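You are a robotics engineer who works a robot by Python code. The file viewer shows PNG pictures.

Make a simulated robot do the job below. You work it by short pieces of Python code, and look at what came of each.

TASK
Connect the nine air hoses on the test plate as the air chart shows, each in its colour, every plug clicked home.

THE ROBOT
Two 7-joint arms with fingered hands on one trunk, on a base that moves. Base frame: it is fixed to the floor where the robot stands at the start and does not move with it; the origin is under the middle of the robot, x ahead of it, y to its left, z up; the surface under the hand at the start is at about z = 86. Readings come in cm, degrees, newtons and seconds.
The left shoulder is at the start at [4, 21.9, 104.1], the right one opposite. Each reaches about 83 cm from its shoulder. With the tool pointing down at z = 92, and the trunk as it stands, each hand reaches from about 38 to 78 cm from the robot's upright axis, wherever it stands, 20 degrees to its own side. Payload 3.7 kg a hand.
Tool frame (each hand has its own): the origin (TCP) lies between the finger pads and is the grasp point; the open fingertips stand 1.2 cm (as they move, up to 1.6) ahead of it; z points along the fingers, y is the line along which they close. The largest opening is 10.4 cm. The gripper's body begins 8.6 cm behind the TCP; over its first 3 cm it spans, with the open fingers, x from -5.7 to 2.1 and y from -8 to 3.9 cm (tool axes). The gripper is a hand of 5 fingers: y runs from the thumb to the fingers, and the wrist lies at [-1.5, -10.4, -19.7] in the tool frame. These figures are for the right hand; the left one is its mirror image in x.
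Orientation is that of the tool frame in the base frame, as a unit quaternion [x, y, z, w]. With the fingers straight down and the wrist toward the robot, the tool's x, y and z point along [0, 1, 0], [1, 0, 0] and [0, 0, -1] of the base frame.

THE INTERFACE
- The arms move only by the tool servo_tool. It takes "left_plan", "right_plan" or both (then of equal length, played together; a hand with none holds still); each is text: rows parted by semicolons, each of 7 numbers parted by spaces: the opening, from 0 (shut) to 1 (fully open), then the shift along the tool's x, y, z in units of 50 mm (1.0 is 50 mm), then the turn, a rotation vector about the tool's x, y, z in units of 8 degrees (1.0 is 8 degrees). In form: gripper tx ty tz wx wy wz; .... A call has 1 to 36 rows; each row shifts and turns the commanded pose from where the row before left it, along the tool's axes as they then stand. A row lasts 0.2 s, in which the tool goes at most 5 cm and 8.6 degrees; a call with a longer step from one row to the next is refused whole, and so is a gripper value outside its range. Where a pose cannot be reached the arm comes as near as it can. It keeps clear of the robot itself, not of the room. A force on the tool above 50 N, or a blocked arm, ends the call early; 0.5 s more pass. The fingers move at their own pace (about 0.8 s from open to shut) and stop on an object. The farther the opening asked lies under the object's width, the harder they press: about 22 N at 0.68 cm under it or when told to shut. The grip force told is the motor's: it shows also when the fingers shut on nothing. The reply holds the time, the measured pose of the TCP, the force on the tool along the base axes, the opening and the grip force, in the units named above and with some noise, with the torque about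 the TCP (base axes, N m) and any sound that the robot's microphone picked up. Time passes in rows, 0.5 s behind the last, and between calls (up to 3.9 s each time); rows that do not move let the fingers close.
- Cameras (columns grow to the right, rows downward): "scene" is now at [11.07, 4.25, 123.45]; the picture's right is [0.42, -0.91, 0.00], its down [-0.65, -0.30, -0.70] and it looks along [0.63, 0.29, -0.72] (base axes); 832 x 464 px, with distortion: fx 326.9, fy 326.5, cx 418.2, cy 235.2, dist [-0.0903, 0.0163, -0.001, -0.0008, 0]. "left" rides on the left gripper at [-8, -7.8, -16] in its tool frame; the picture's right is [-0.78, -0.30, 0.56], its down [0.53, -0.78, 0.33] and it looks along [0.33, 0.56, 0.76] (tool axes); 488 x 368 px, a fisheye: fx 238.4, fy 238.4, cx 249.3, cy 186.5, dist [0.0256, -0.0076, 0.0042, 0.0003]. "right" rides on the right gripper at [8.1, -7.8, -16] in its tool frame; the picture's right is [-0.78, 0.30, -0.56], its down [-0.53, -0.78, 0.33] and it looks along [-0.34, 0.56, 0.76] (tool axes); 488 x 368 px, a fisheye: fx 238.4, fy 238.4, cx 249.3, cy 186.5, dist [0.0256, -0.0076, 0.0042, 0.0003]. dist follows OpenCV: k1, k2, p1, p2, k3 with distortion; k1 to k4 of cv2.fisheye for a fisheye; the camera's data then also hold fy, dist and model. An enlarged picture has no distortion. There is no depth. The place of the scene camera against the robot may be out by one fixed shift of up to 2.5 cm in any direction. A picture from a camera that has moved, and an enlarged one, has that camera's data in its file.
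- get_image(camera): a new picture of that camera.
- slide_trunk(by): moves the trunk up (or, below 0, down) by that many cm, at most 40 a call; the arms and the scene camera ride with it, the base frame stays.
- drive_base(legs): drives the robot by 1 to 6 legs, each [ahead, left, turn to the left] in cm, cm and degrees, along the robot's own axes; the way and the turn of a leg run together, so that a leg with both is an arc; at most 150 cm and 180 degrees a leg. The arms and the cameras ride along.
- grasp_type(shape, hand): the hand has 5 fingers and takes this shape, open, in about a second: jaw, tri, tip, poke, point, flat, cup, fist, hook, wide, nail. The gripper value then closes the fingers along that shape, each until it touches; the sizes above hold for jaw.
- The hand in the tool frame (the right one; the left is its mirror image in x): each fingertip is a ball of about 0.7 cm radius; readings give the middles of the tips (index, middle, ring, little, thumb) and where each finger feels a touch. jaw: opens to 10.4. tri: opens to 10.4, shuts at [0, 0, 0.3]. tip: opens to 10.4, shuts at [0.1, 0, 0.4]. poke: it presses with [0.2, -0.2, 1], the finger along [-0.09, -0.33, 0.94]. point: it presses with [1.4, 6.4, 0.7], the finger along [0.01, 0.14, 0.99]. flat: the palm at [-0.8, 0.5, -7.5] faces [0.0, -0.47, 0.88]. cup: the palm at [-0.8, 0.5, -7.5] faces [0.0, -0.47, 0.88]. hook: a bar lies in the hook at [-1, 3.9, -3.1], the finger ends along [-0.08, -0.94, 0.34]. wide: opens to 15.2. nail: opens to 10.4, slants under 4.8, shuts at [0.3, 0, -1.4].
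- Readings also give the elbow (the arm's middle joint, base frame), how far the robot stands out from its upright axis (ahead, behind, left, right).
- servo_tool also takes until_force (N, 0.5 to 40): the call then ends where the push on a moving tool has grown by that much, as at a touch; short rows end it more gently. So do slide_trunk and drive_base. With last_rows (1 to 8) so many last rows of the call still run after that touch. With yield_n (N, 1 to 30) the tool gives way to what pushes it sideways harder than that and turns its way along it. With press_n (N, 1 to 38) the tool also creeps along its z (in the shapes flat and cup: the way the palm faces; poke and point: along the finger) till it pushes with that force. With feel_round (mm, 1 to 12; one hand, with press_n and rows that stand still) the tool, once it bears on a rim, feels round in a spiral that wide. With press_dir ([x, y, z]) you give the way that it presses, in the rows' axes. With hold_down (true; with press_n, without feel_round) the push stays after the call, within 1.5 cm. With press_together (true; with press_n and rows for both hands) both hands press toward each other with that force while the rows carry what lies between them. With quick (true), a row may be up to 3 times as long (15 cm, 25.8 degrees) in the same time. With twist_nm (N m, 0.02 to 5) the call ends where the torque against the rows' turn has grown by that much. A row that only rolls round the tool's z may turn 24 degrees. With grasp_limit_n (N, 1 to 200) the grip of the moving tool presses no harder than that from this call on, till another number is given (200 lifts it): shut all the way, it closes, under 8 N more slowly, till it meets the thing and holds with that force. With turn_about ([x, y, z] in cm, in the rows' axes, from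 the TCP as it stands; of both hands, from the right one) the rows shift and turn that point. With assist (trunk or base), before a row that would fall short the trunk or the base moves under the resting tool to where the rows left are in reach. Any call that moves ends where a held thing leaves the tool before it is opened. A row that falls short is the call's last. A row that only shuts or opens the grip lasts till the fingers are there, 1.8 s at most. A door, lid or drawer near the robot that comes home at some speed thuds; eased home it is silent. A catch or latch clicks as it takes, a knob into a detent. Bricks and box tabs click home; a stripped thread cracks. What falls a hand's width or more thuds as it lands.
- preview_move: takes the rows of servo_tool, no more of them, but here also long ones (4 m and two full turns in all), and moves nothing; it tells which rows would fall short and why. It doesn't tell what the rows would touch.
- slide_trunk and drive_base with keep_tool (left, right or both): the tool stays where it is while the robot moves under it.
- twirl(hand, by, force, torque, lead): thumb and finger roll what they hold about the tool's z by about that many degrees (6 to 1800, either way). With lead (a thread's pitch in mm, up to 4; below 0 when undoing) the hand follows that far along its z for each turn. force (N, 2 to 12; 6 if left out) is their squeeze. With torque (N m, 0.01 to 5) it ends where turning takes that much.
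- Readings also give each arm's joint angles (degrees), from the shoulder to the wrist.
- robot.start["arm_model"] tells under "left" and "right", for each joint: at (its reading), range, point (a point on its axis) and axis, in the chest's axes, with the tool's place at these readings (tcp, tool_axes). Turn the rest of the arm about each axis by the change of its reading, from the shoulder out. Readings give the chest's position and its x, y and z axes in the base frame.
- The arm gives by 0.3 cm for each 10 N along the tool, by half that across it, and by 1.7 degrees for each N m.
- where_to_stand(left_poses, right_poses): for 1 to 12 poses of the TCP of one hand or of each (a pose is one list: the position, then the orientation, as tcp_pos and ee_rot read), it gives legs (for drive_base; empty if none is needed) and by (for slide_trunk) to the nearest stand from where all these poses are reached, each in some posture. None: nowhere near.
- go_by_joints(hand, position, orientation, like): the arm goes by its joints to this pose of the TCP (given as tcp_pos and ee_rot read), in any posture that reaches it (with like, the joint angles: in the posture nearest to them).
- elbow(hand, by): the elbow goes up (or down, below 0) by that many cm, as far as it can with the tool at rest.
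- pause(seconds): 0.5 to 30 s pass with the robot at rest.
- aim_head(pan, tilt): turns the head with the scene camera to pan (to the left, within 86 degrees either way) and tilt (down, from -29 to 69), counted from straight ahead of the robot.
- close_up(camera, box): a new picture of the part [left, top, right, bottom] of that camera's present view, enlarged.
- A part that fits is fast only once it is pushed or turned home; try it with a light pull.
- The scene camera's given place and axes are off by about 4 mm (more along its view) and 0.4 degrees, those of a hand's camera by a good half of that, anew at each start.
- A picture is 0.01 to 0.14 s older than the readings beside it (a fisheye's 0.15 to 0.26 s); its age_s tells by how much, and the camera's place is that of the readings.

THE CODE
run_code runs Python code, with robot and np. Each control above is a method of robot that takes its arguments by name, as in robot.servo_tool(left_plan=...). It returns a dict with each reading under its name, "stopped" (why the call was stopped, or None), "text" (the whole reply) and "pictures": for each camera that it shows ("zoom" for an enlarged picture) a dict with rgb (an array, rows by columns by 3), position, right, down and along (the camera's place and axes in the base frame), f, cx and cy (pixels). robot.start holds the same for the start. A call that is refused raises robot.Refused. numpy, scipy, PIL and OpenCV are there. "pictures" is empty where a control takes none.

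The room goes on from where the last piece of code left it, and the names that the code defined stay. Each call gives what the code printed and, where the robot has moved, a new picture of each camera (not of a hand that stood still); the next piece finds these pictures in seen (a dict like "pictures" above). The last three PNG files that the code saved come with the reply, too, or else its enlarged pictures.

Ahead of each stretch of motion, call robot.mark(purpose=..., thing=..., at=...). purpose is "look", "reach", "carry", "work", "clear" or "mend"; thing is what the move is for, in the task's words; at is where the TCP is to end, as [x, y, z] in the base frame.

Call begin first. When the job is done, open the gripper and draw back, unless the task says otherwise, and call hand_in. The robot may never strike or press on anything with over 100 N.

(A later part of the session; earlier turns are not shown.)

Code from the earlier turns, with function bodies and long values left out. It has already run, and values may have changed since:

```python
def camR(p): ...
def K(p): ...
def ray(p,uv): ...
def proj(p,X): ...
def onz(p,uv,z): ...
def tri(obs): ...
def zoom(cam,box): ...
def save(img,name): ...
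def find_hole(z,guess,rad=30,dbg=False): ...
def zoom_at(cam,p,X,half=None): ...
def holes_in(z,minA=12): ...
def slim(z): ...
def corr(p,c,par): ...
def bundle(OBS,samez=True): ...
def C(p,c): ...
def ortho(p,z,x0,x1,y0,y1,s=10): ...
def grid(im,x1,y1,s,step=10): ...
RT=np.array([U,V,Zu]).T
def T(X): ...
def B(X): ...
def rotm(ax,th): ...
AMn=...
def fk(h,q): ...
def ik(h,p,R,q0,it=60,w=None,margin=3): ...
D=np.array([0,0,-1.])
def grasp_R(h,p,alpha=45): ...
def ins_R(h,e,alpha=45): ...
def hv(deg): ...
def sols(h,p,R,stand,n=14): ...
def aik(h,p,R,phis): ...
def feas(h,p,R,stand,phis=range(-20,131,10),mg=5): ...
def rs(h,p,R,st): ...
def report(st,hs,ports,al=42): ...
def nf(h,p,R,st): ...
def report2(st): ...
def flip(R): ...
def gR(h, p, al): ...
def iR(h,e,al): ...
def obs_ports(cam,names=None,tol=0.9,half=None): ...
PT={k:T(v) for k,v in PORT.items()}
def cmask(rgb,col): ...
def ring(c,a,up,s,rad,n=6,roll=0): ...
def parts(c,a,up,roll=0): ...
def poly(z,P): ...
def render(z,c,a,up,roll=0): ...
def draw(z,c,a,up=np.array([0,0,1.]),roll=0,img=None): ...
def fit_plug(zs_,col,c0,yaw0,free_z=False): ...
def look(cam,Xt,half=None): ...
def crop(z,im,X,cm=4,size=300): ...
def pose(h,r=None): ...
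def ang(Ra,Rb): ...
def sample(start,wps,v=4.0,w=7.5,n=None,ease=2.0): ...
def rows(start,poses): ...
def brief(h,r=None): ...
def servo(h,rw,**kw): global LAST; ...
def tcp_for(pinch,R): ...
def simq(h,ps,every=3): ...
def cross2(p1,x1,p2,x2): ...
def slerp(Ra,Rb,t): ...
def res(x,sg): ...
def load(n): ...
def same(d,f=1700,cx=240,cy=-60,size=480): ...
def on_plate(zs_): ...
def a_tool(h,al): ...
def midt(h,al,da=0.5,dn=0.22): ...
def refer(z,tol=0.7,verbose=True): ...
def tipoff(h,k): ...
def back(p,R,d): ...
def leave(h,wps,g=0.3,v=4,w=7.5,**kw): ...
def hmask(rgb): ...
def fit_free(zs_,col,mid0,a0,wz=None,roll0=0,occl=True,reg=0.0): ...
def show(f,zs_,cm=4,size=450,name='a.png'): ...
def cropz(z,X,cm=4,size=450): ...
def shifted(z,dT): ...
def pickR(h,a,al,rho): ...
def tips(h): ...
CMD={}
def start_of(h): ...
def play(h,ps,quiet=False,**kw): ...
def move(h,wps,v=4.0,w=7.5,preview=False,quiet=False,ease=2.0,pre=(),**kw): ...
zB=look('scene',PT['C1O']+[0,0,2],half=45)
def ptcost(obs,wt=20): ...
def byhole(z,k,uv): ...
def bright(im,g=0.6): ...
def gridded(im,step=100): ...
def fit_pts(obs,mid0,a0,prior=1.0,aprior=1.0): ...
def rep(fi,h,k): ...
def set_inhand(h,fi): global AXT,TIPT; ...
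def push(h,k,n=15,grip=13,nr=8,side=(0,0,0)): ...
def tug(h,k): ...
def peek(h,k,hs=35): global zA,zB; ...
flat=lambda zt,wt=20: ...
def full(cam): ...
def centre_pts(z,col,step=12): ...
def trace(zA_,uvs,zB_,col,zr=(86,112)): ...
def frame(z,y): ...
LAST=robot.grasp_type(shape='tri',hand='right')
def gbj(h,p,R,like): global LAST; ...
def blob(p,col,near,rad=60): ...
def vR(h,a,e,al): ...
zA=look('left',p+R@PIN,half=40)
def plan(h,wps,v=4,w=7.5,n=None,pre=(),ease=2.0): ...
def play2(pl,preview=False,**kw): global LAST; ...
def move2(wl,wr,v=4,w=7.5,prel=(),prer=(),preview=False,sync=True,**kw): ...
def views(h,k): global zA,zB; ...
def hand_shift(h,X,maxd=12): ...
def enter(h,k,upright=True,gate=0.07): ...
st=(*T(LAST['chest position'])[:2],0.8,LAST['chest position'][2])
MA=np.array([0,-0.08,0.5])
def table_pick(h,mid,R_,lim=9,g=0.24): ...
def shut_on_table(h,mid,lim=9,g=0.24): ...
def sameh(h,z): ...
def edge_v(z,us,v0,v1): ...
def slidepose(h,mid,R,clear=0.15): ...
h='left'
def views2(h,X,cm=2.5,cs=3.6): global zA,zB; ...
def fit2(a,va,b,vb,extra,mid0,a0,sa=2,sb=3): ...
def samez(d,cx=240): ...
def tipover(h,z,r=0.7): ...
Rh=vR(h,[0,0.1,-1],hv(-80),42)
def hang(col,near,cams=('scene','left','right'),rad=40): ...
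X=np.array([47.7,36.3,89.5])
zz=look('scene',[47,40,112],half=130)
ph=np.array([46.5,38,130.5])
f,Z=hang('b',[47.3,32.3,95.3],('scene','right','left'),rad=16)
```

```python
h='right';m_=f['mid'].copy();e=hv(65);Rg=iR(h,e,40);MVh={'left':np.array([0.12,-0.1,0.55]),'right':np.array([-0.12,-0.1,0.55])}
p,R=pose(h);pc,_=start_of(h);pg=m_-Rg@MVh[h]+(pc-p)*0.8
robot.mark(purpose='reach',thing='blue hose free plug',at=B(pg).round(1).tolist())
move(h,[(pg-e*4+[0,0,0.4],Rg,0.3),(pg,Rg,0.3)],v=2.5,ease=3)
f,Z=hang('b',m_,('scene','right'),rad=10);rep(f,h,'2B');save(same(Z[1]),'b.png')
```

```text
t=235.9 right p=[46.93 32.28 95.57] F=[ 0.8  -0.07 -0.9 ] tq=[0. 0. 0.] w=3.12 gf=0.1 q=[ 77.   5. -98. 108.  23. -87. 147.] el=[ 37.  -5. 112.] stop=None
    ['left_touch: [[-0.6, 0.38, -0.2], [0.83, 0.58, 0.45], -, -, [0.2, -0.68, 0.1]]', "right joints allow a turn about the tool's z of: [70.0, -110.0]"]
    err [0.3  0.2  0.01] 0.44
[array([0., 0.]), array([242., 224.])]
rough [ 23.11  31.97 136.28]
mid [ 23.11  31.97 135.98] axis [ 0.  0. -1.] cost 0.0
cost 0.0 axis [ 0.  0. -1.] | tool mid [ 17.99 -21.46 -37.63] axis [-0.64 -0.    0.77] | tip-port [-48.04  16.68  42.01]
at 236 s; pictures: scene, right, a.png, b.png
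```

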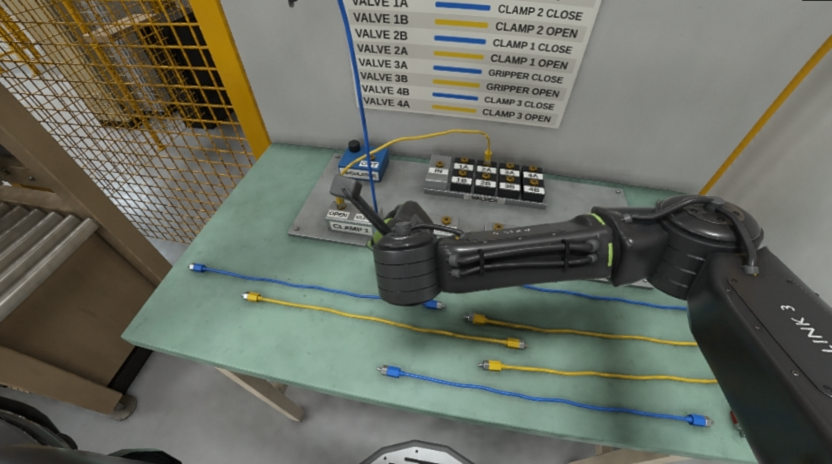

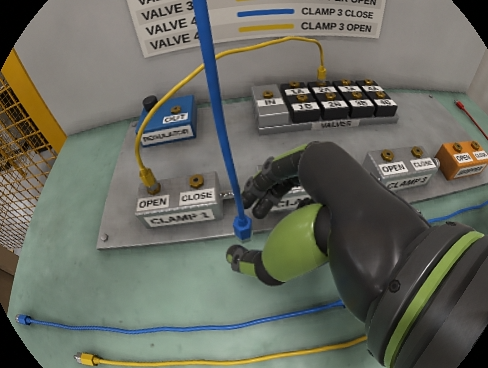

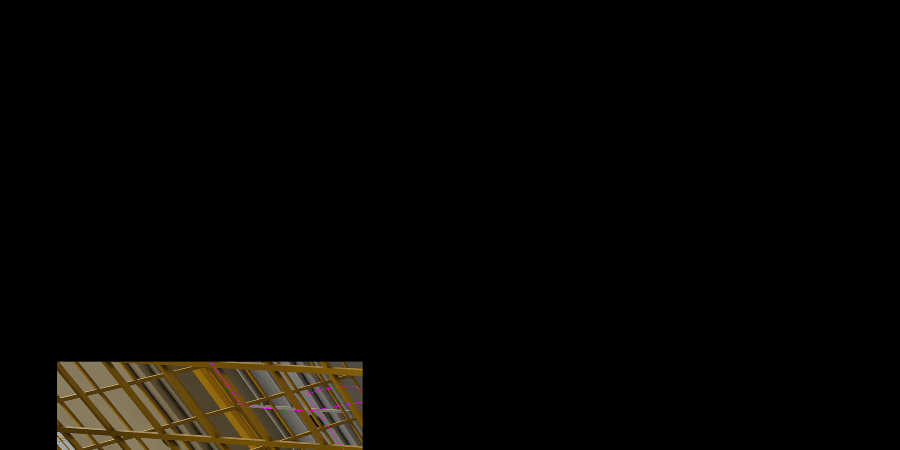

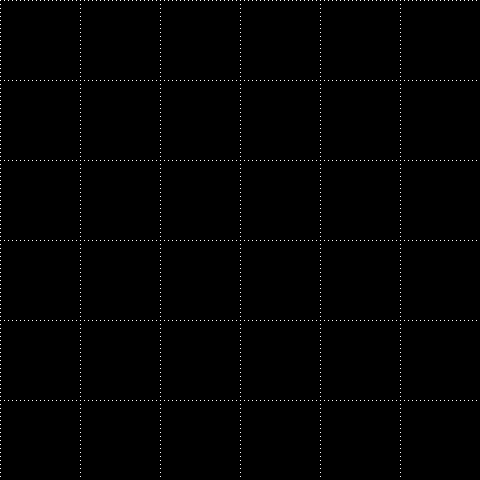

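```python
Z=[look('right',m_,half=36),look('left',m_,half=25)]
f=fit_free(Z,'b',m_,D);print(f['mid']);rep(f,h,'2B');show(f,Z);save(tipover(h,samez(Z[0])),'b.png');p,R=pose(h);print(R.T@(m_-p))
```

```text
[47.64 32.56 94.16]
cost -5.4 axis [ 0.06  0.02 -1.  ] | tool mid [-0.48  0.52  1.43] axis [-0.61  0.04  0.79] | tip-port [-23.38  17.32   0.19]
[0.04 0.09 0.67]
at 236 s; pictures: a.png, b.png
```

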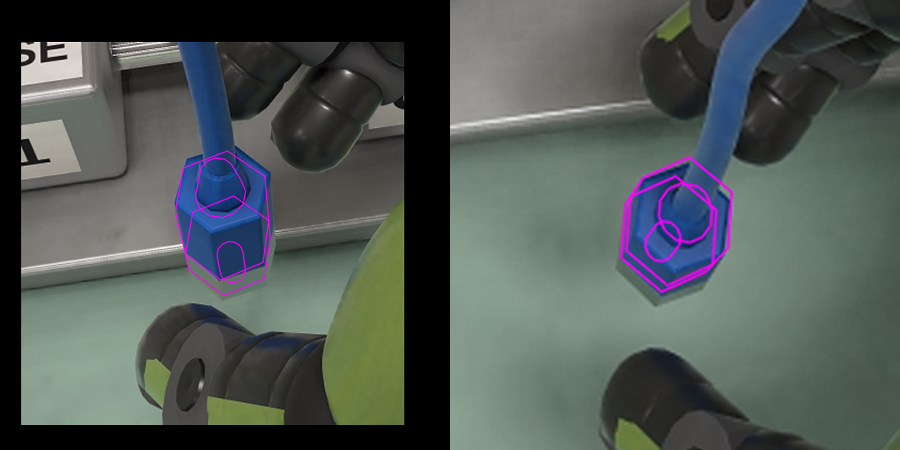

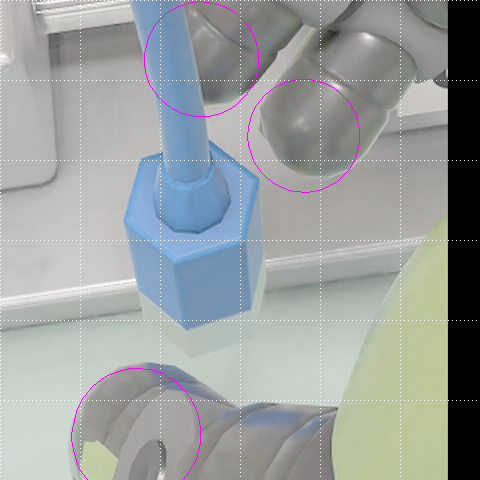

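```python
p,R=start_of(h);play(h,[(p,R,0)],grasp_limit_n=13);print(LAST['right_fingertips'])
p,R=pose(h);zl=look(h,p+R@MA,half=40);save(tipover(h,samez(zl)),'a.png')
```

```text
t=237.4 right p=[46.9  32.28 95.58] F=[-0.12 -0.08  0.  ] tq=[-0.02 -0.07 -0.01] w=0.73 gf=9.2 q=[ 77.   5. -98. 108.  23. -87. 147.] el=[ 37.  -5. 112.] stop=None
    ['left_mean force: [-0.21, -0.05, -0.78]', 'left_touch: [[-0.59, 0.4, -0.17], [0.85, 0.64, 0.36], -, -, [0.12, -0.78, 0.1]]', 'right_mean force: [0.05, 0.1, 0.1]', 'right_touch: [[0.75, 0.57, 0.27], [-0.61, 0.64, 1.0], -, -, [0.09, -0.75, 0.36]]', "right joints allow a turn about the tool's z of: [70.0, -110.0]"]
    err [0.34 0.2  0.  ] 0.62
[[0.87, 0.94, 0.36], [-0.88, 0.94, 0.45], [-2.52, -0.71, -5.79], [-3.58, -0.78, -6.42], [-0.16, -1.26, 0.28]]
at 237 s; pictures: scene, right, a.png
```

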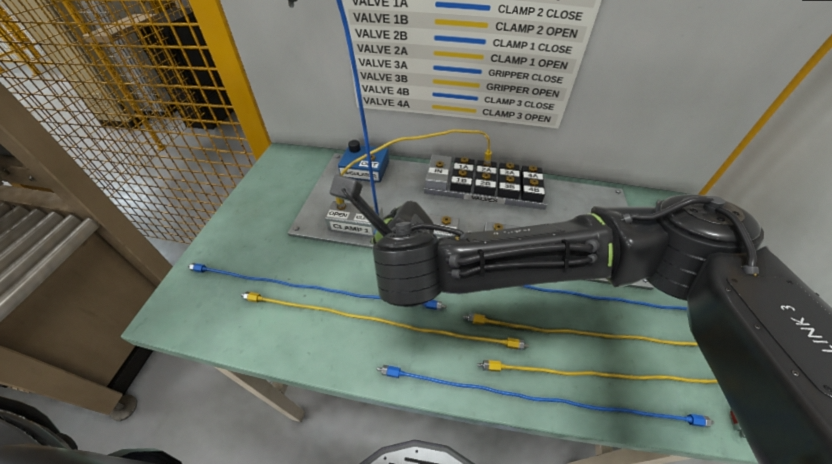

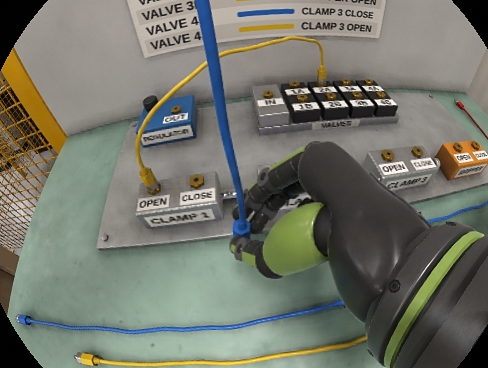

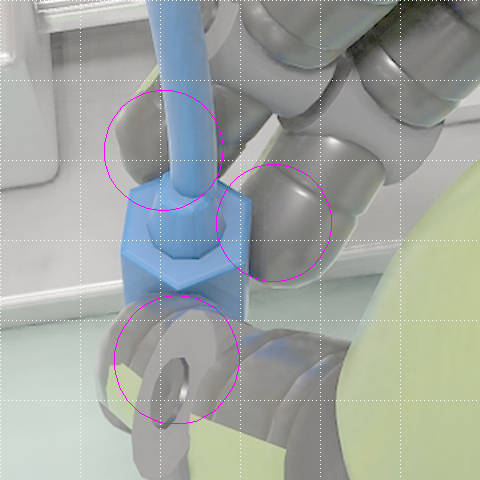

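```python
def hover(h,k,e,al=40,up=1.3,mv=None):
    R=iR(h,hv(e),al);return PT[k]+[0,0,2.3+up]-R@(MVh[h] if mv is None else mv),R
pR,RR=hover('right','2B',55);pL,RL=hover('left','C1C',-5,43,up=2.0,mv=np.array([0,-0.1,0.2]))
p,R=start_of('right');pl_,Rl_=start_of('left')
wr=[(np.array([54,25,99.5]),slerp(R,RR,0.3),0),(pR+[-2.5,-0.5,2.5],RR,0),(pR,RR,0)]
wl=[(np.array([49,37,116.]),slerp(Rl_,RL,0.4),0),(pL+[-2,-1,5],slerp(Rl_,RL,0.95),0),(pL,RL,0)]
a_,b_=move2(wl,wr,v=3,w=6,preview=True);simq('left',a_);simq('right',b_)
```

```text
16 rows ['left hand would fall short: row 12, 13, 14, 15 (row 12: joint 1, 7 at its end (1 is at the shoulder); short by 2.3 cm and 6.0 degrees; the last pose is in reach with the trunk moved by -5.0 cm; with assist the robot looks for a place from which the rows are in reach)']
0 True [-33. 116.  71. 111. 106. -65.  73.] [ 15.  68. 133.]
3 True [-35. 116.  63. 126.  81. -62. 106.] [ 15.  68. 132.]
6 True [-44. 125.  57. 134.  58. -70. 142.] [ 20.  65. 133.]
9 True [-56. 139.  55. 131.  50. -84. 170.] [ 27.  60. 133.]
10 False [-65. 140.  62. 128.  49. -92. 171.] [ 29.  59. 130.]
11 False [-65. 142.  60. 123.  53. -90. 171.] [ 30.  58. 130.]
12 False [-65. 146.  58. 117.  58. -88. 171.] [ 31.  57. 130.]
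13 False [-65. 146.  54. 114.  58. -82. 171.] [ 31.  57. 130.]
14 False [-65. 146.  50. 112.  59. -78. 171.] [ 31.  57. 130.]
15 False [-65. 146.  49. 111.  59. -76. 171.] [ 31.  57. 130.]
0 True [ 77.   6. -97. 108.  23. -86. 147.] [ 37.  -5. 113.]
3 True [ 81.  14. -94. 110.  27. -83. 143.] [ 37.  -9. 115.]
6 True [ 82.  21. -93. 106.  30. -76. 138.] [ 37. -13. 116.]
9 True [ 83.  26. -93. 100.  31. -68. 133.] [ 36. -16. 116.]
12 True [ 83.  26. -93.  87.  34. -60. 127.] [ 36. -16. 116.]
15 True [ 80.  21. -93.  74.  34. -53. 125.] [ 37. -13. 115.]
at 237 s; pictures: scene
```

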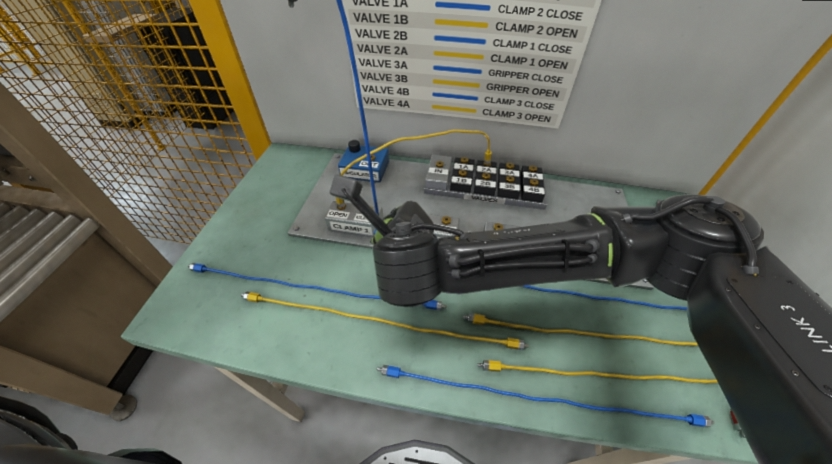

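```python
for e1,z1,e2 in [(-80,112,-55),(-70,112,-40),(-90,110,-60)]:
    wl=[(np.array([47,38,z1]),iR('left',hv(e1),42),0),(np.array([51,37,102.]),iR('left',hv(e2),42),0),(pL,RL,0)]
    a_,b_=move2(wl,wr,v=3,w=7,preview=True);simq('left',a_)
print([(x[0],x[1].round().tolist(),x[2].round().tolist()) for x in feas('left',pL,RL,st,phis=(20,50,80,110)) if x[1][5]<0])
print([(x[0],x[1].round().tolist(),x[2].round().tolist()) for x in feas('left',*start_of('left'),st,phis=(40,50,60,70,80,90),mg=1) if x[1][5]<0])
```

```text
20 rows ['left hand would fall short: row 15, 16, 17, 18, 19 (row 15: joint 1, 7 at its end (1 is at the shoulder); short by 1.1 cm and 6.0 degrees; the last pose is in reach with the trunk moved by -5.0 cm; with assist the robot looks for a place from which the rows are in reach)']
0 True [-34. 116.  72. 110. 107. -64.  71.] [ 15.  68. 132.]
3 True [-40. 109.  67. 121.  98. -55.  75.] [ 14.  69. 128.]
6 True [-48. 103.  60. 127.  84. -42.  80.] [ 13.  70. 125.]
9 True [-62. 110.  56. 132.  43. -45. 124.] [ 17.  69. 125.]
12 True [-65. 129.  47. 130.  26. -64. 162.] [ 25.  64. 127.]
13 False [-65. 135.  44. 128.  28. -69. 171.] [ 28.  61. 128.]
14 False [-65. 139.  46. 125.  35. -71. 171.] [ 29.  60. 129.]
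15 False [-65. 142.  47. 121.  43. -73. 171.] [ 30.  59. 129.]
16 False [-65. 146.  48. 116.  50. -74. 171.] [ 31.  57. 130.]
17 False [-65. 146.  48. 114.  55. -75. 171.] [ 31.  57. 130.]
18 False [-65. 146.  49. 112.  58. -76. 171.] [ 31.  57. 130.]
19 False [-65. 146.  49. 111.  59. -76. 171.] [ 31.  57. 130.]
18 rows ['left hand would fall short: row 13, 14, 15, 16, 17 (row 13: joint 1, 7 at its end (1 is at the shoulder); short by 0.4 cm and 1.0 degrees; the last pose is in reach with the trunk moved by -5.0 cm; with assist the robot looks for a place from which the rows are in reach)']
0 True [-34. 116.  72. 110. 107. -64.  72.] [ 15.  68. 132.]
3 True [-38. 109.  66. 123.  93. -56.  83.] [ 14.  69. 129.]
6 True [-47. 105.  59. 132.  70. -48. 100.] [ 13.  70. 126.]
9 True [-61. 116.  55. 137.  37. -61. 143.] [ 19.  68. 126.]
12 False [-65. 136.  49. 130.  35. -76. 171.] [ 28.  61. 129.]
13 False [-65. 140.  50. 125.  42. -77. 171.] [ 29.  60. 129.]
14 False [-65. 144.  50. 119.  49. -77. 171.] [ 30.  58. 130.]
15 False [-65. 146.  49. 114.  55. -77. 171.] [ 31.  57. 130.]
16 False [-65. 146.  49. 112.  58. -77. 171.] [ 31.  57. 130.]
17 False [-65. 146.  49. 111.  59. -76. 171.] [ 31.  57. 130.]
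21 rows ['left hand would fall short: row 16, 17, 18, 19, 20 (row 16: joint 1, 7 at its end (1 is at the shoulder); short by 0.8 cm and 5.0 degrees; the last pose is in reach with the trunk moved by -5.0 cm; with assist the robot looks for a place from which the rows are in reach)']
0 True [-34. 116.  72. 110. 107. -64.  71.] [ 15.  68. 132.]
3 True [-41. 108.  67. 119. 101. -54.  69.] [ 14.  69. 128.]
6 True [-52. 104.  61. 122.  97. -40.  61.] [ 13.  70. 125.]
9 True [-60. 106.  55. 128.  56. -35. 103.] [ 15.  70. 124.]
12 True [-65. 121.  49. 130.  27. -54. 150.] [ 22.  66. 126.]
15 False [-65. 138.  45. 125.  34. -70. 171.] [ 29.  60. 129.]
16 False [-65. 142.  46. 121.  42. -72. 171.] [ 30.  59. 129.]
17 False [-65. 145.  47. 117.  49. -74. 171.] [ 31.  57. 130.]
18 False [-65. 146.  48. 114.  54. -75. 171.] [ 31.  57. 130.]
19 False [-65. 146.  49. 112.  58. -76. 171.] [ 31.  57. 130.]
20 False [-65. 146.  49. 111.  59. -76. 171.] [ 31.  57. 130.]
[(20, [26.0, 8.0, -29.0, 110.0, -32.0, -105.0, 111.0], [21.0, 43.0, 93.0])]
[(40, [84.0, 48.0, -25.0, 110.0, 81.0, -103.0, 73.0], [28.0, 63.0, 120.0]), (50, [91.0, 55.0, -37.0, 110.0, 87.0, -95.0, 74.0], [25.0, 65.0, 123.0]), (60, [101.0, 60.0, -51.0, 110.0, 92.0, -87.0, 74.0], [22.0, 67.0, 125.0]), (70, [116.0, 64.0, -71.0, 110.0, 97.0, -78.0, 74.0], [19.0, 68.0, 128.0]), (80, [134.0, 65.0, -94.0, 110.0, 103.0, -70.0, 72.0], [16.0, 68.0, 131.0]), (90, [152.0, 63.0, -116.0, 110.0, 110.0, -62.0, 69.0], [14.0, 67.0, 134.0])]
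at 237 s; pictures: scene
```

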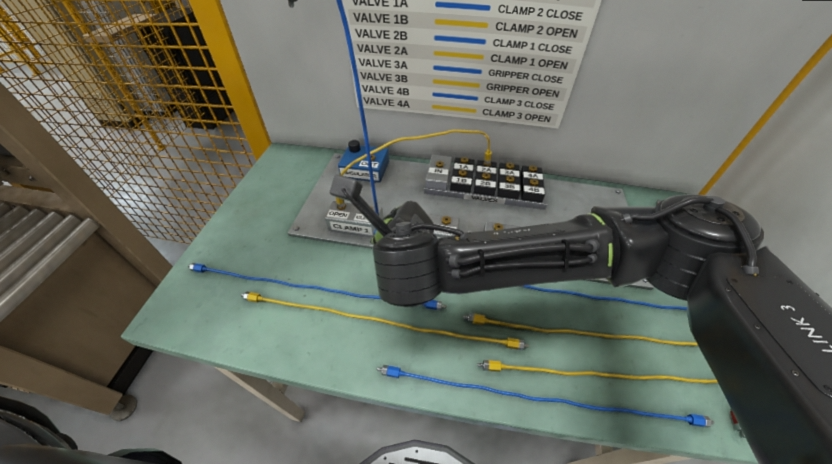

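```python
def simend(h,ps,q=None):
    q=np.array(LAST[h+'_joint angles']) if q is None else q;c=T(LAST['chest position']);Rc=RT.T@np.array(LAST['chest axes']).T;allok=True;mg=999;rg=AMn[h]['rng']
    for p,R,g in ps:
        q,ok=ik(h,Rc.T@(p-c),Rc.T@R,q,margin=1);allok&=bool(ok);mg=min(mg,np.min(np.minimum(q-rg[:,0],rg[:,1]-q)))
    return allok,q.round(),round(float(mg)),(Rc@fk(h,q)[2][3]+c).round()
pL,RL=hover('left','C1C',-12,41,up=2.0,mv=np.array([0,-0.1,0.2]))
for w1,w2 in [((38,50,116,-85),(42,48,101,-75)),((36,52,116,-85),(42,50,101,-70)),((40,46,116,-90),(44,46,100,-85)),((34,50,116,-80),(38,48,102,-70)),((38,46,118,-80),(40,44,102,-80)),((32,46,120,-85),(36,44,103,-85))]:
    wl=[(np.array(w[:3],float),iR('left',hv(w[3]),42),0) for w in (w1,w2)]+[(pL,RL,0)]
    a_=plan('left',wl,3,7);print(w1,w2,simend('left',a_));move('left',wl,v=3,w=7,preview=True)
```

```text
(38, 50, 116, -85) (42, 48, 101, -75) (False, array([-65., 146.,  48., 113.,  55., -74., 171.]), 1, array([ 31.,  57., 130.]))
24 rows: ['every row is in reach', 'left fingertips at the last pose, as now bent (base frame): [[47.7, 49.5, 96.3], [46.3, 49.9, 95.2], [40.5, 48.5, 99.4], [39.4, 48.4, 99.0], [46.9, 47.6, 95.9]]']
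(36, 52, 116, -85) (42, 50, 101, -70) (True, array([  36.,   23.,  -43.,  113.,  -11., -110.,  122.]), 5, array([24., 51., 97.]))
24 rows: ['every row is in reach', 'left fingertips at the last pose, as now bent (base frame): [[47.7, 49.5, 96.3], [46.3, 49.9, 95.1], [40.5, 48.5, 99.4], [39.4, 48.4, 99.0], [46.9, 47.6, 95.9]]']
(40, 46, 116, -90) (44, 46, 100, -85) (False, array([-65., 146.,  48., 113.,  55., -74., 171.]), 1, array([ 31.,  57., 130.]))
25 rows: ['every row is in reach', 'left fingertips at the last pose, as now bent (base frame): [[47.7, 49.6, 96.3], [46.3, 50.0, 95.1], [40.6, 48.5, 99.4], [39.4, 48.4, 99.0], [46.9, 47.7, 95.9]]']
(34, 50, 116, -80) (38, 48, 102, -70) (False, array([  35.,   22.,  -41.,  113.,  -13., -109.,  120.]), 1, array([24., 51., 96.]))
24 rows: ['every row is in reach', 'left fingertips at the last pose, as now bent (base frame): [[47.7, 49.6, 96.3], [46.3, 49.9, 95.1], [40.5, 48.5, 99.4], [39.4, 48.4, 99.0], [46.9, 47.6, 95.9]]']
(38, 46, 118, -80) (40, 44, 102, -80) (False, array([-65., 146.,  48., 113.,  55., -74., 171.]), 1, array([ 31.,  57., 130.]))
24 rows: ['every row is in reach', 'left fingertips at the last pose, as now bent (base frame): [[47.7, 49.6, 96.3], [46.3, 50.0, 95.2], [40.6, 48.5, 99.4], [39.4, 48.4, 99.1], [46.9, 47.7, 95.9]]']
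(32, 46, 120, -85) (36, 44, 103, -85) (False, array([  34.,   21.,  -39.,  113.,  -15., -109.,  118.]), 1, array([24., 50., 96.]))
26 rows: ['left hand would fall short: row 17, 18, 19 (row 17: joint 4 at its end (1 is at the shoulder); short by 0.9 cm and 3.0 degrees; another posture of the arm reaches the last pose; with assist the robot looks for a place from which the rows are in reach)', 'left fingertips at the last pose, as now bent (base frame): [[47.7, 49.5, 96.3], [46.3, 49.9, 95.2], [40.5, 48.5, 99.4], [39.4, 48.4, 99.0], [46.9, 47.6, 95.9]]']
at 237 s; pictures: scene
```

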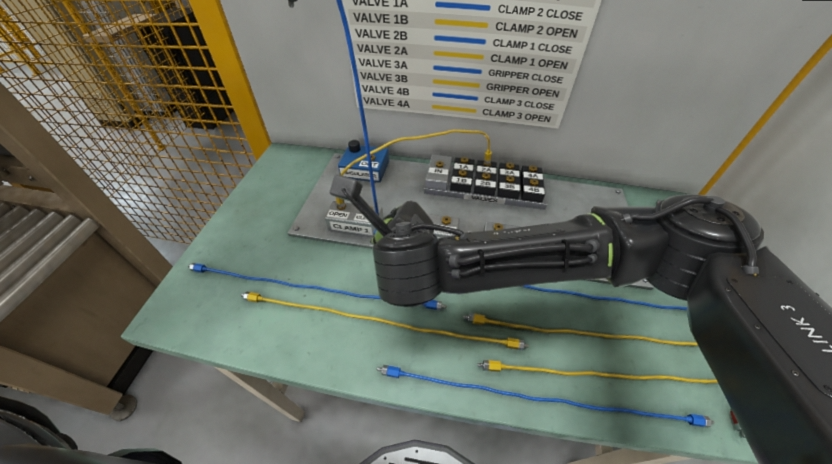

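```python
wl=[(np.array(w[:3],float),iR('left',hv(w[3]),42),0) for w in ((39,48,116,-87),(44,47,101,-78))]+[(pL,RL,0)]
a_,b_=move2(wl,wr,v=3,w=7,preview=True)
print(max(np.linalg.norm(x[0]-y[0]) for x,y in zip(a_,b_)),[round(float(np.linalg.norm(x[0]-y[0]))) for x,y in zip(a_,b_)])
txt=robot.preview_move(left_plan='; '.join(rows(start_of('left'),a_)),right_plan='; '.join(rows(start_of('right'),b_)))['text']
if 'every row is in reach' in txt:
    robot.mark(purpose='carry',thing='blue hose to VALVE 2B and CLAMP 1 CLOSE',at=B(pR).round(1).tolist())
    move2(wl,wr,v=3,w=7);print(LAST['left_fingertips'],LAST['right_fingertips'])
```

```text
24 rows ['every row is in reach']
34.95698233264489 [35, 34, 33, 32, 32, 32, 32, 31, 31, 31, 31, 31, 31, 32, 32, 32, 32, 32, 32, 32, 30, 29, 28, 27]
t=244.2 left p=[56.08 37.75 96.11] F=[-0.4  -0.42  0.  ] tq=[-0.    0.04  0.  ] w=0.74 gf=13.0 q=[  27.   11.  -29.  114.  -25. -105.  106.] el=[21. 45. 93.] stop=None
    ['left_touch: [[-0.45, 0.34, -0.05], [0.92, 0.58, 0.39], -, -, [0.2, -0.75, 0.13]]', 'right_touch: [[0.79, 0.48, 0.29], [-0.54, 0.61, 1.0], -, -, [0.1, -0.83, 0.35]]', "left joints allow a turn about the tool's z of: [360.0, -40.0]", "right joints allow a turn about the tool's z of: [80.0, -120.0]"]
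    err [0.12 0.1  0.04] 0.17
t=244.2 right p=[70.82 15.16 95.76] F=[-0.15 -0.68 -0.7 ] tq=[-0.   -0.01  0.  ] w=0.68 gf=9.6 q=[ 80.  21. -93.  76.  33. -54. 125.] el=[ 36. -13. 114.] stop=None
    ['left_touch: [[-0.45, 0.34, -0.05], [0.92, 0.58, 0.39], -, -, [0.2, -0.75, 0.13]]', 'right_touch: [[0.79, 0.48, 0.29], [-0.54, 0.61, 1.0], -, -, [0.1, -0.83, 0.35]]', "left joints allow a turn about the tool's z of: [360.0, -40.0]", "right joints allow a turn about the tool's z of: [80.0, -120.0]"]
    err [ 0.26 -0.14  0.01] 0.15
[[-0.77, 0.52, 0.32], [0.97, 1.02, 0.4], [2.6, -0.39, -6.66], [3.67, -0.54, -7.17], [-0.01, -1.25, 0.22]] [[0.87, 0.94, 0.36], [-0.79, 0.93, 0.46], [-2.43, -0.46, -6.6], [-3.66, -0.47, -7.06], [-0.04, -1.38, 0.31]]
at 244 s; pictures: scene, right, left
```

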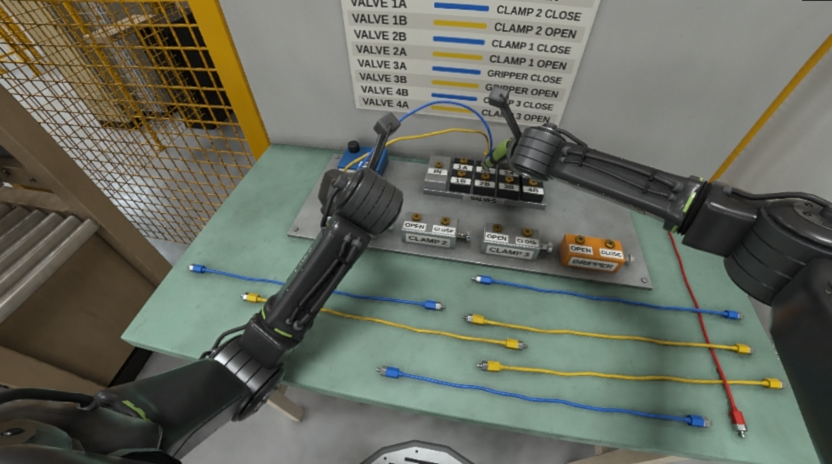

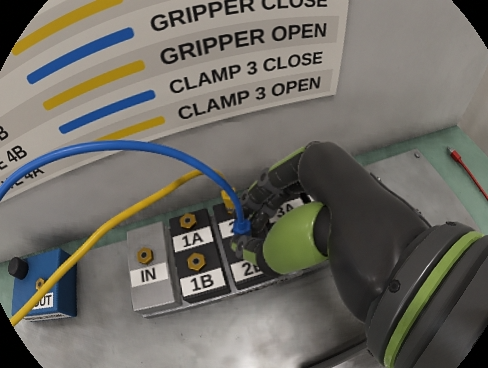

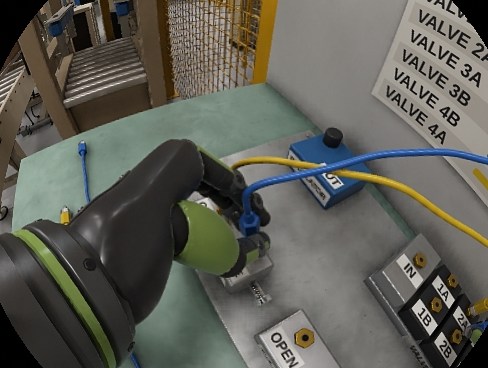

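```python
h='right';k='2B';MIDT=MVh[h];c2,c1=views(h,k)
```

```text
refer ['1A', '1B', '2B', '3B'] shift [0.01 0.01 0.01] rest 0.01
at 244 s; pictures: a.png
```

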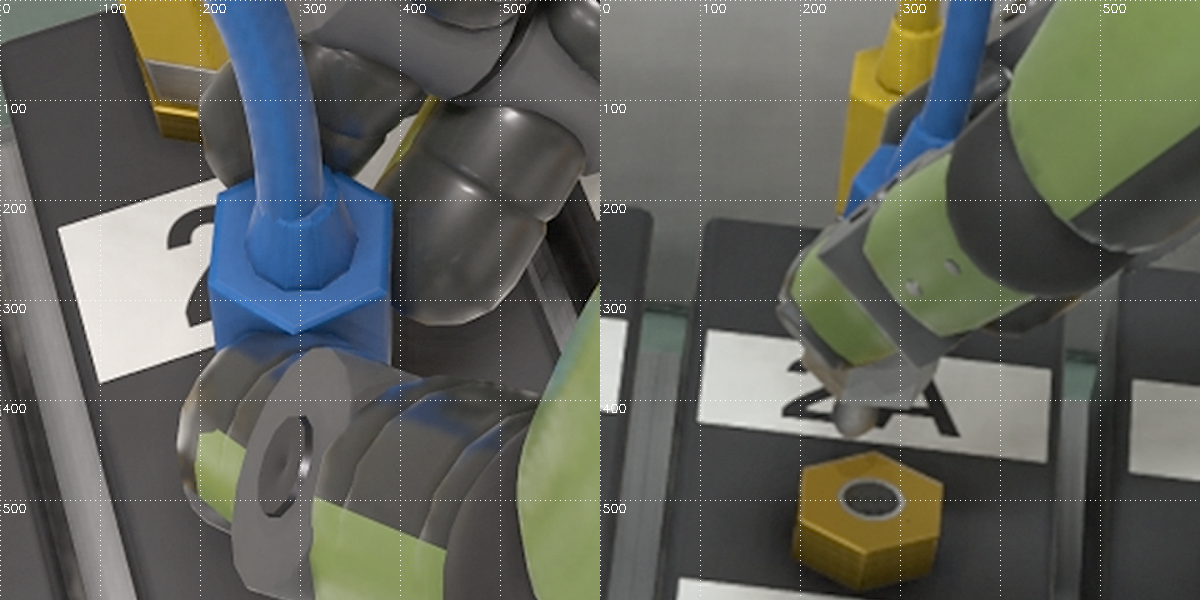

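```python
p,R=pose(h);m0=p+R@MIDT;sh=hand_shift(h,PT[k]);c2s=shifted(c2,sh)
va=[(217,195),(210,290),(295,334),(390,293),(392,200)]
ex=[(c2s,-3.38,None,(294,205),4),(c1,-3.38,None,(338,128),3),(c1,0.75,None,(257,413),2)]
fi=fit2(c2s,va,None,[],ex,m0,D); rep(fi,h,k); show(fi,[shifted(zA,sh),zB],cm=3.5,size=600)
```

```text
hand cam shift 3 [ 0.18 -0.04  0.06]
cost 24.2 axis [ 0.03  0.1  -1.  ] | tool mid [-0.24  0.09  0.87] axis [-0.57 -0.03  0.82] | tip-port [0.02 0.34 0.98]
at 244 s; pictures: a.png
```

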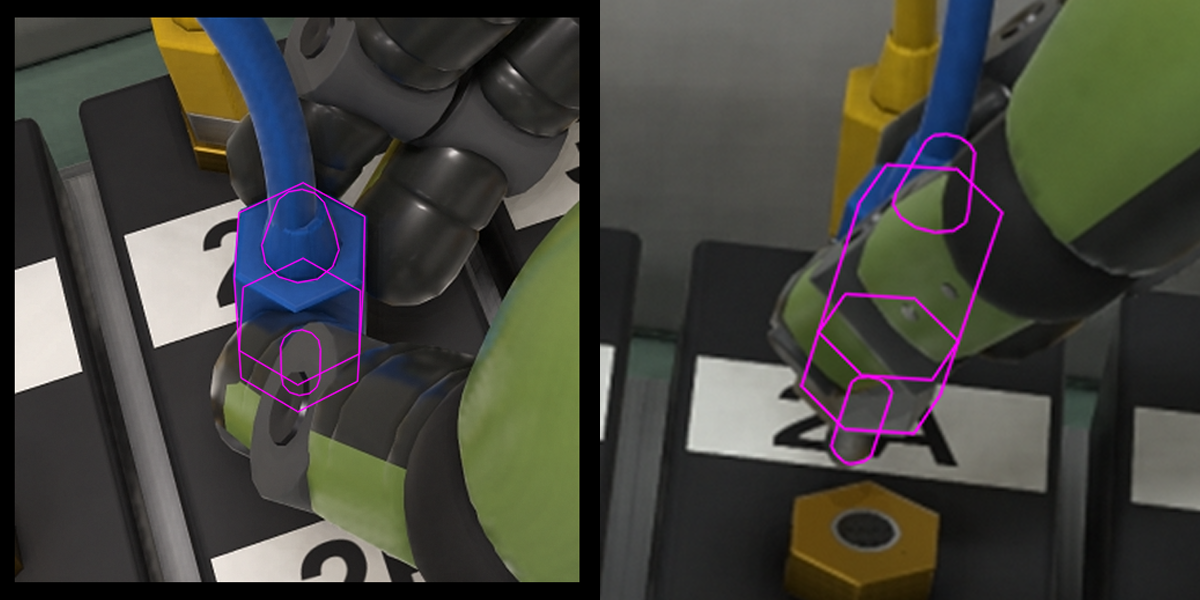

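```python
set_inhand(h,fi);enter(h,k);c2,c1=views(h,k)
```

```text
at the mouth [-0.04  0.02  0.53]
t=246.5 right p=[71.03 14.9  94.4 ] F=[ 0.76 -0.27  3.2 ] tq=[ 0.02 -0.01  0.02] w=0.64 gf=13.2 q=[ 81.  18. -96.  72.  36. -57. 122.] el=[ 37. -12. 115.] stop=None
    ['left_touch: [[-0.53, 0.33, -0.18], [0.84, 0.59, 0.32], -, -, [0.16, -0.71, 0.18]]', 'right_touch: [[0.81, 0.63, 0.38], [-0.52, 0.58, 1.1], -, -, [0.15, -0.7, 0.36]]', "right joints allow a turn about the tool's z of: [70.0, -120.0]"]
    err [ 0.12  0.07 -0.3 ] 0.16
tip-port [ 0.14 -0.22 -0.43]
refer ['1A', '1B', '3B'] shift [0.01 0.01 0.02] rest 0.0
at 247 s; pictures: scene, right, a.png
```

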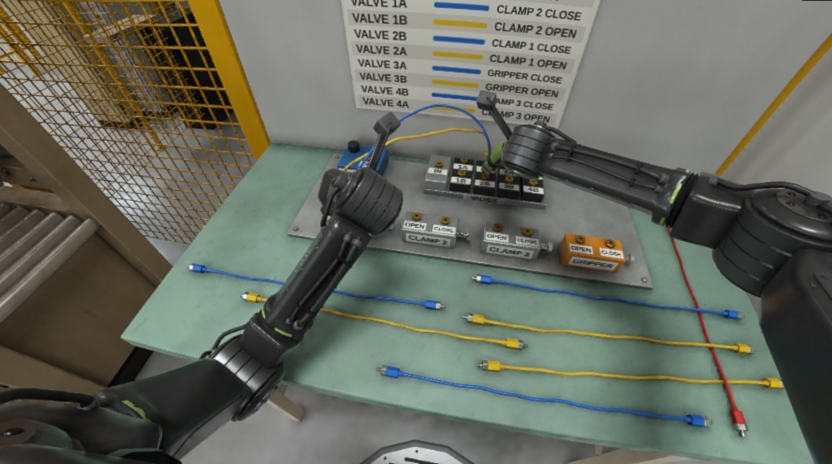

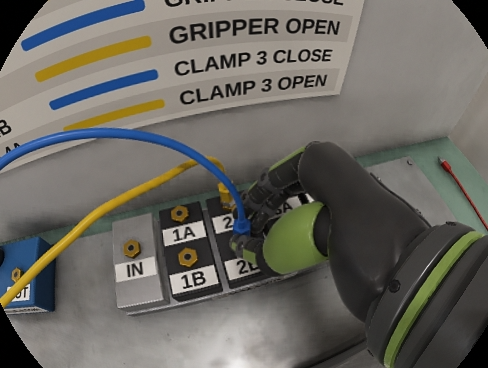

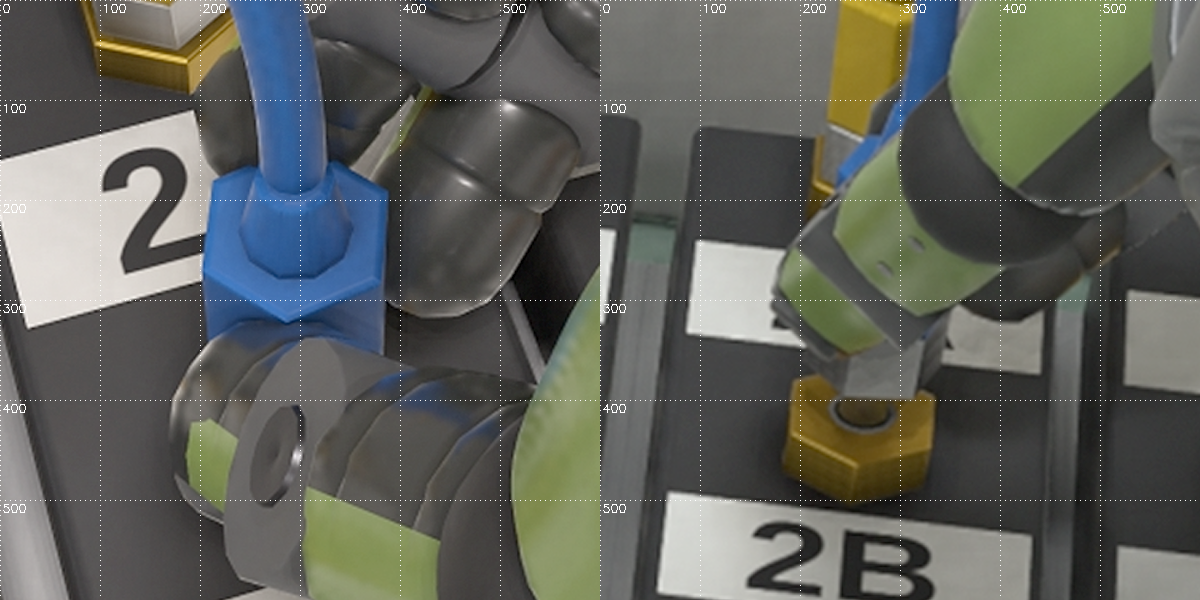

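```python
ok=push(h,k);print(ok);c2,c1=views(h,k)
```

```text
t=248.4 right p=[70.96 14.96 93.6 ] F=[-0.6  -0.38 11.2 ] tq=[ 0.04 -0.02  0.06] w=0.71 gf=13.2 q=[ 80.  18. -96.  71.  34. -56. 122.] el=[ 37. -12. 115.] stop=None
    ['left_mean force: [-0.18, 0.14, -0.25]', 'left_touch: [[-0.49, 0.22, 0.03], [0.7, 0.65, 0.3], -, -, [0.24, -0.74, 0.19]]', 'right_mean force: [0.37, -0.19, 9.28]', 'right_touch: [[0.92, 0.62, 0.31], [-0.46, 0.56, 1.04], -, -, [0.21, -0.76, 0.43]]', "right joints allow a turn about the tool's z of: [60.0, -110.0]", 'heard: snap']
    err [0.19 0.01 0.5 ] 0.23
tip-port [ 0.08 -0.15 -1.22] [[0.98, 1.02, 0.32], [-0.79, 0.93, 0.46], [-2.43, -0.46, -6.6], [-3.66, -0.47, -7.06], [0.04, -1.24, 0.29]]
True
refer ['1A', '1B'] shift [0.   0.02 0.01] rest 0.0
at 248 s; pictures: scene, right, a.png
```

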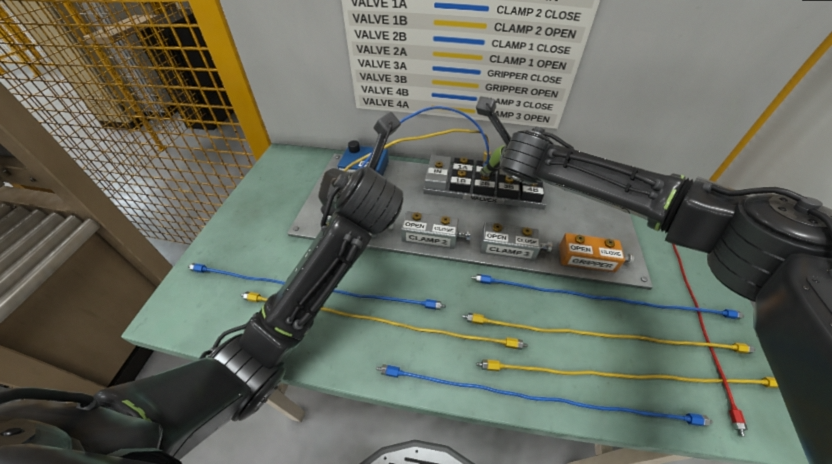

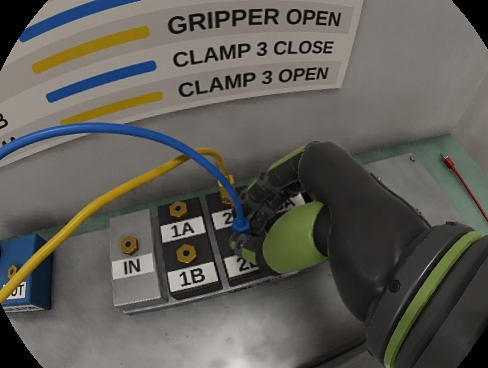

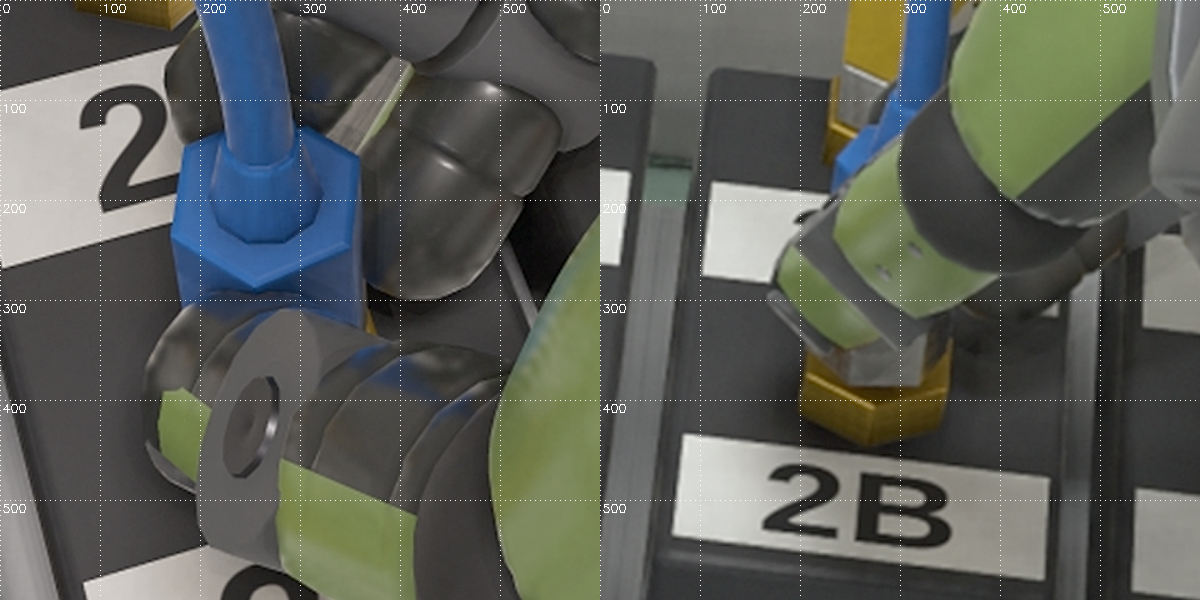

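```python
tug(h,k);p,R=pose(h);print(p)
def release(h,wps,v=3.5,g=0.28,d=4,preview=False):
    CMD.pop(h,None);p,R=pose(h)
    w=[(back(p,R,d),R,g)]+[(np.array(q,float),Q,gg) for q,Q,gg in wps]
    if not preview: robot.mark(purpose='clear',thing='plug',at=B(w[-1][0]).round(1).tolist())
    return move(h,w,v=v,pre=(g,g),preview=preview)
if tipoff(h,k)[2]<-0.75:
    release(h,[((58,10,100.5),iR(h,hv(60),40),0.3),((46,15,99),iR(h,hv(55),40),0.3)])
```

```text
t=249.7 right p=[70.95 15.02 94.08] F=[-0.6  -0.38 -4.8 ] tq=[-0.02 -0.02  0.04] w=0.57 gf=13.1 q=[ 81.  18. -95.  72.  35. -57. 122.] el=[ 37. -11. 115.] stop=None
    ['left_mean force: [-0.05, 0.18, -0.49]', 'left_touch: [[-0.48, 0.31, -0.13], [0.77, 0.54, 0.41], -, -, [0.15, -0.66, 0.2]]', 'right_mean force: [-0.1, -0.29, -0.51]', 'right_touch: [[0.73, 0.51, 0.24], [-0.49, 0.57, 1.13], -, -, [-0.1, -0.79, 0.42]]', "right joints allow a turn about the tool's z of: [70.0, -120.0]"]
    err [ 0.01 -0.06 -0.48] 0.71
tip-port [ 0.05 -0.11 -0.75]
[70.95 15.02 94.08]
at 250 s; pictures: scene, right
```

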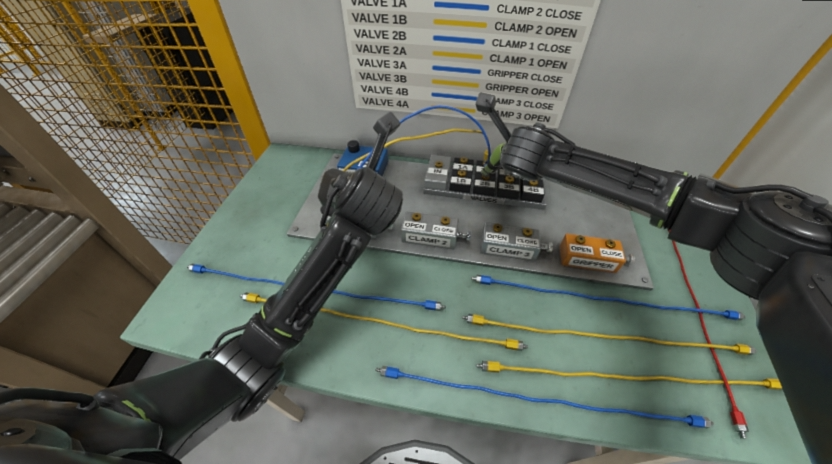

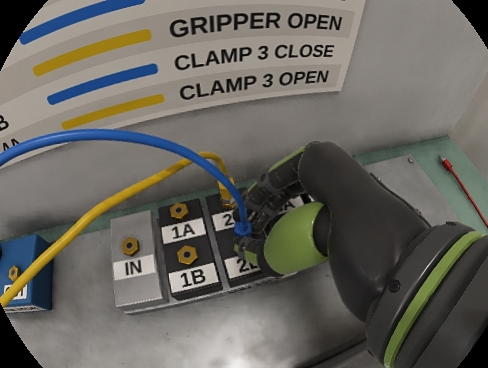

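```python
release(h,[((58,9,100.5),iR(h,hv(60),40),0.3),((47,15,99),iR(h,hv(55),40),0.3)])
h='left';k='C1C';MIDT=np.array([0,-0.1,0.2])
def views3(h,k,o='scene'):
    global zA,zB
    p,R=pose(h);X=p+R@MIDT
    zA=look(h,X,half=36);zB=refer(look(o,X+[0,0,-1],half=45 if o=='scene' else 30))
    a=cropz(zA,B(X),2.5,600);b=cropz(zB,B(X+[0,0,-0.5]),3.6,600);save(np.hstack([gridded(bright(a['rgb'],.7)),gridded(bright(b['rgb'],.7))]),'a.png');return a,b
c2,c1=views3(h,k,'right')
```

```text
t=254.0 right p=[46.88 14.7  98.99] F=[ 0.17 -0.14 -0.5 ] tq=[0.02 0.01 0.  ] w=2.96 gf=0.0 q=[ 79.  34. -95. 133.  23. -92. 148.] el=[ 33. -20. 114.] stop=None
    ['left_touch: [[-0.58, 0.31, -0.11], [0.83, 0.66, 0.45], -, -, [0.2, -0.75, 0.23]]', "right joints allow a turn about the tool's z of: [50.0, -360.0]"]
    err [0.12 0.3  0.01] 0.72
refer ['C1C'] shift [ 0.08 -0.03  0.03] rest 0.0
at 254 s; pictures: scene, right, a.png
```

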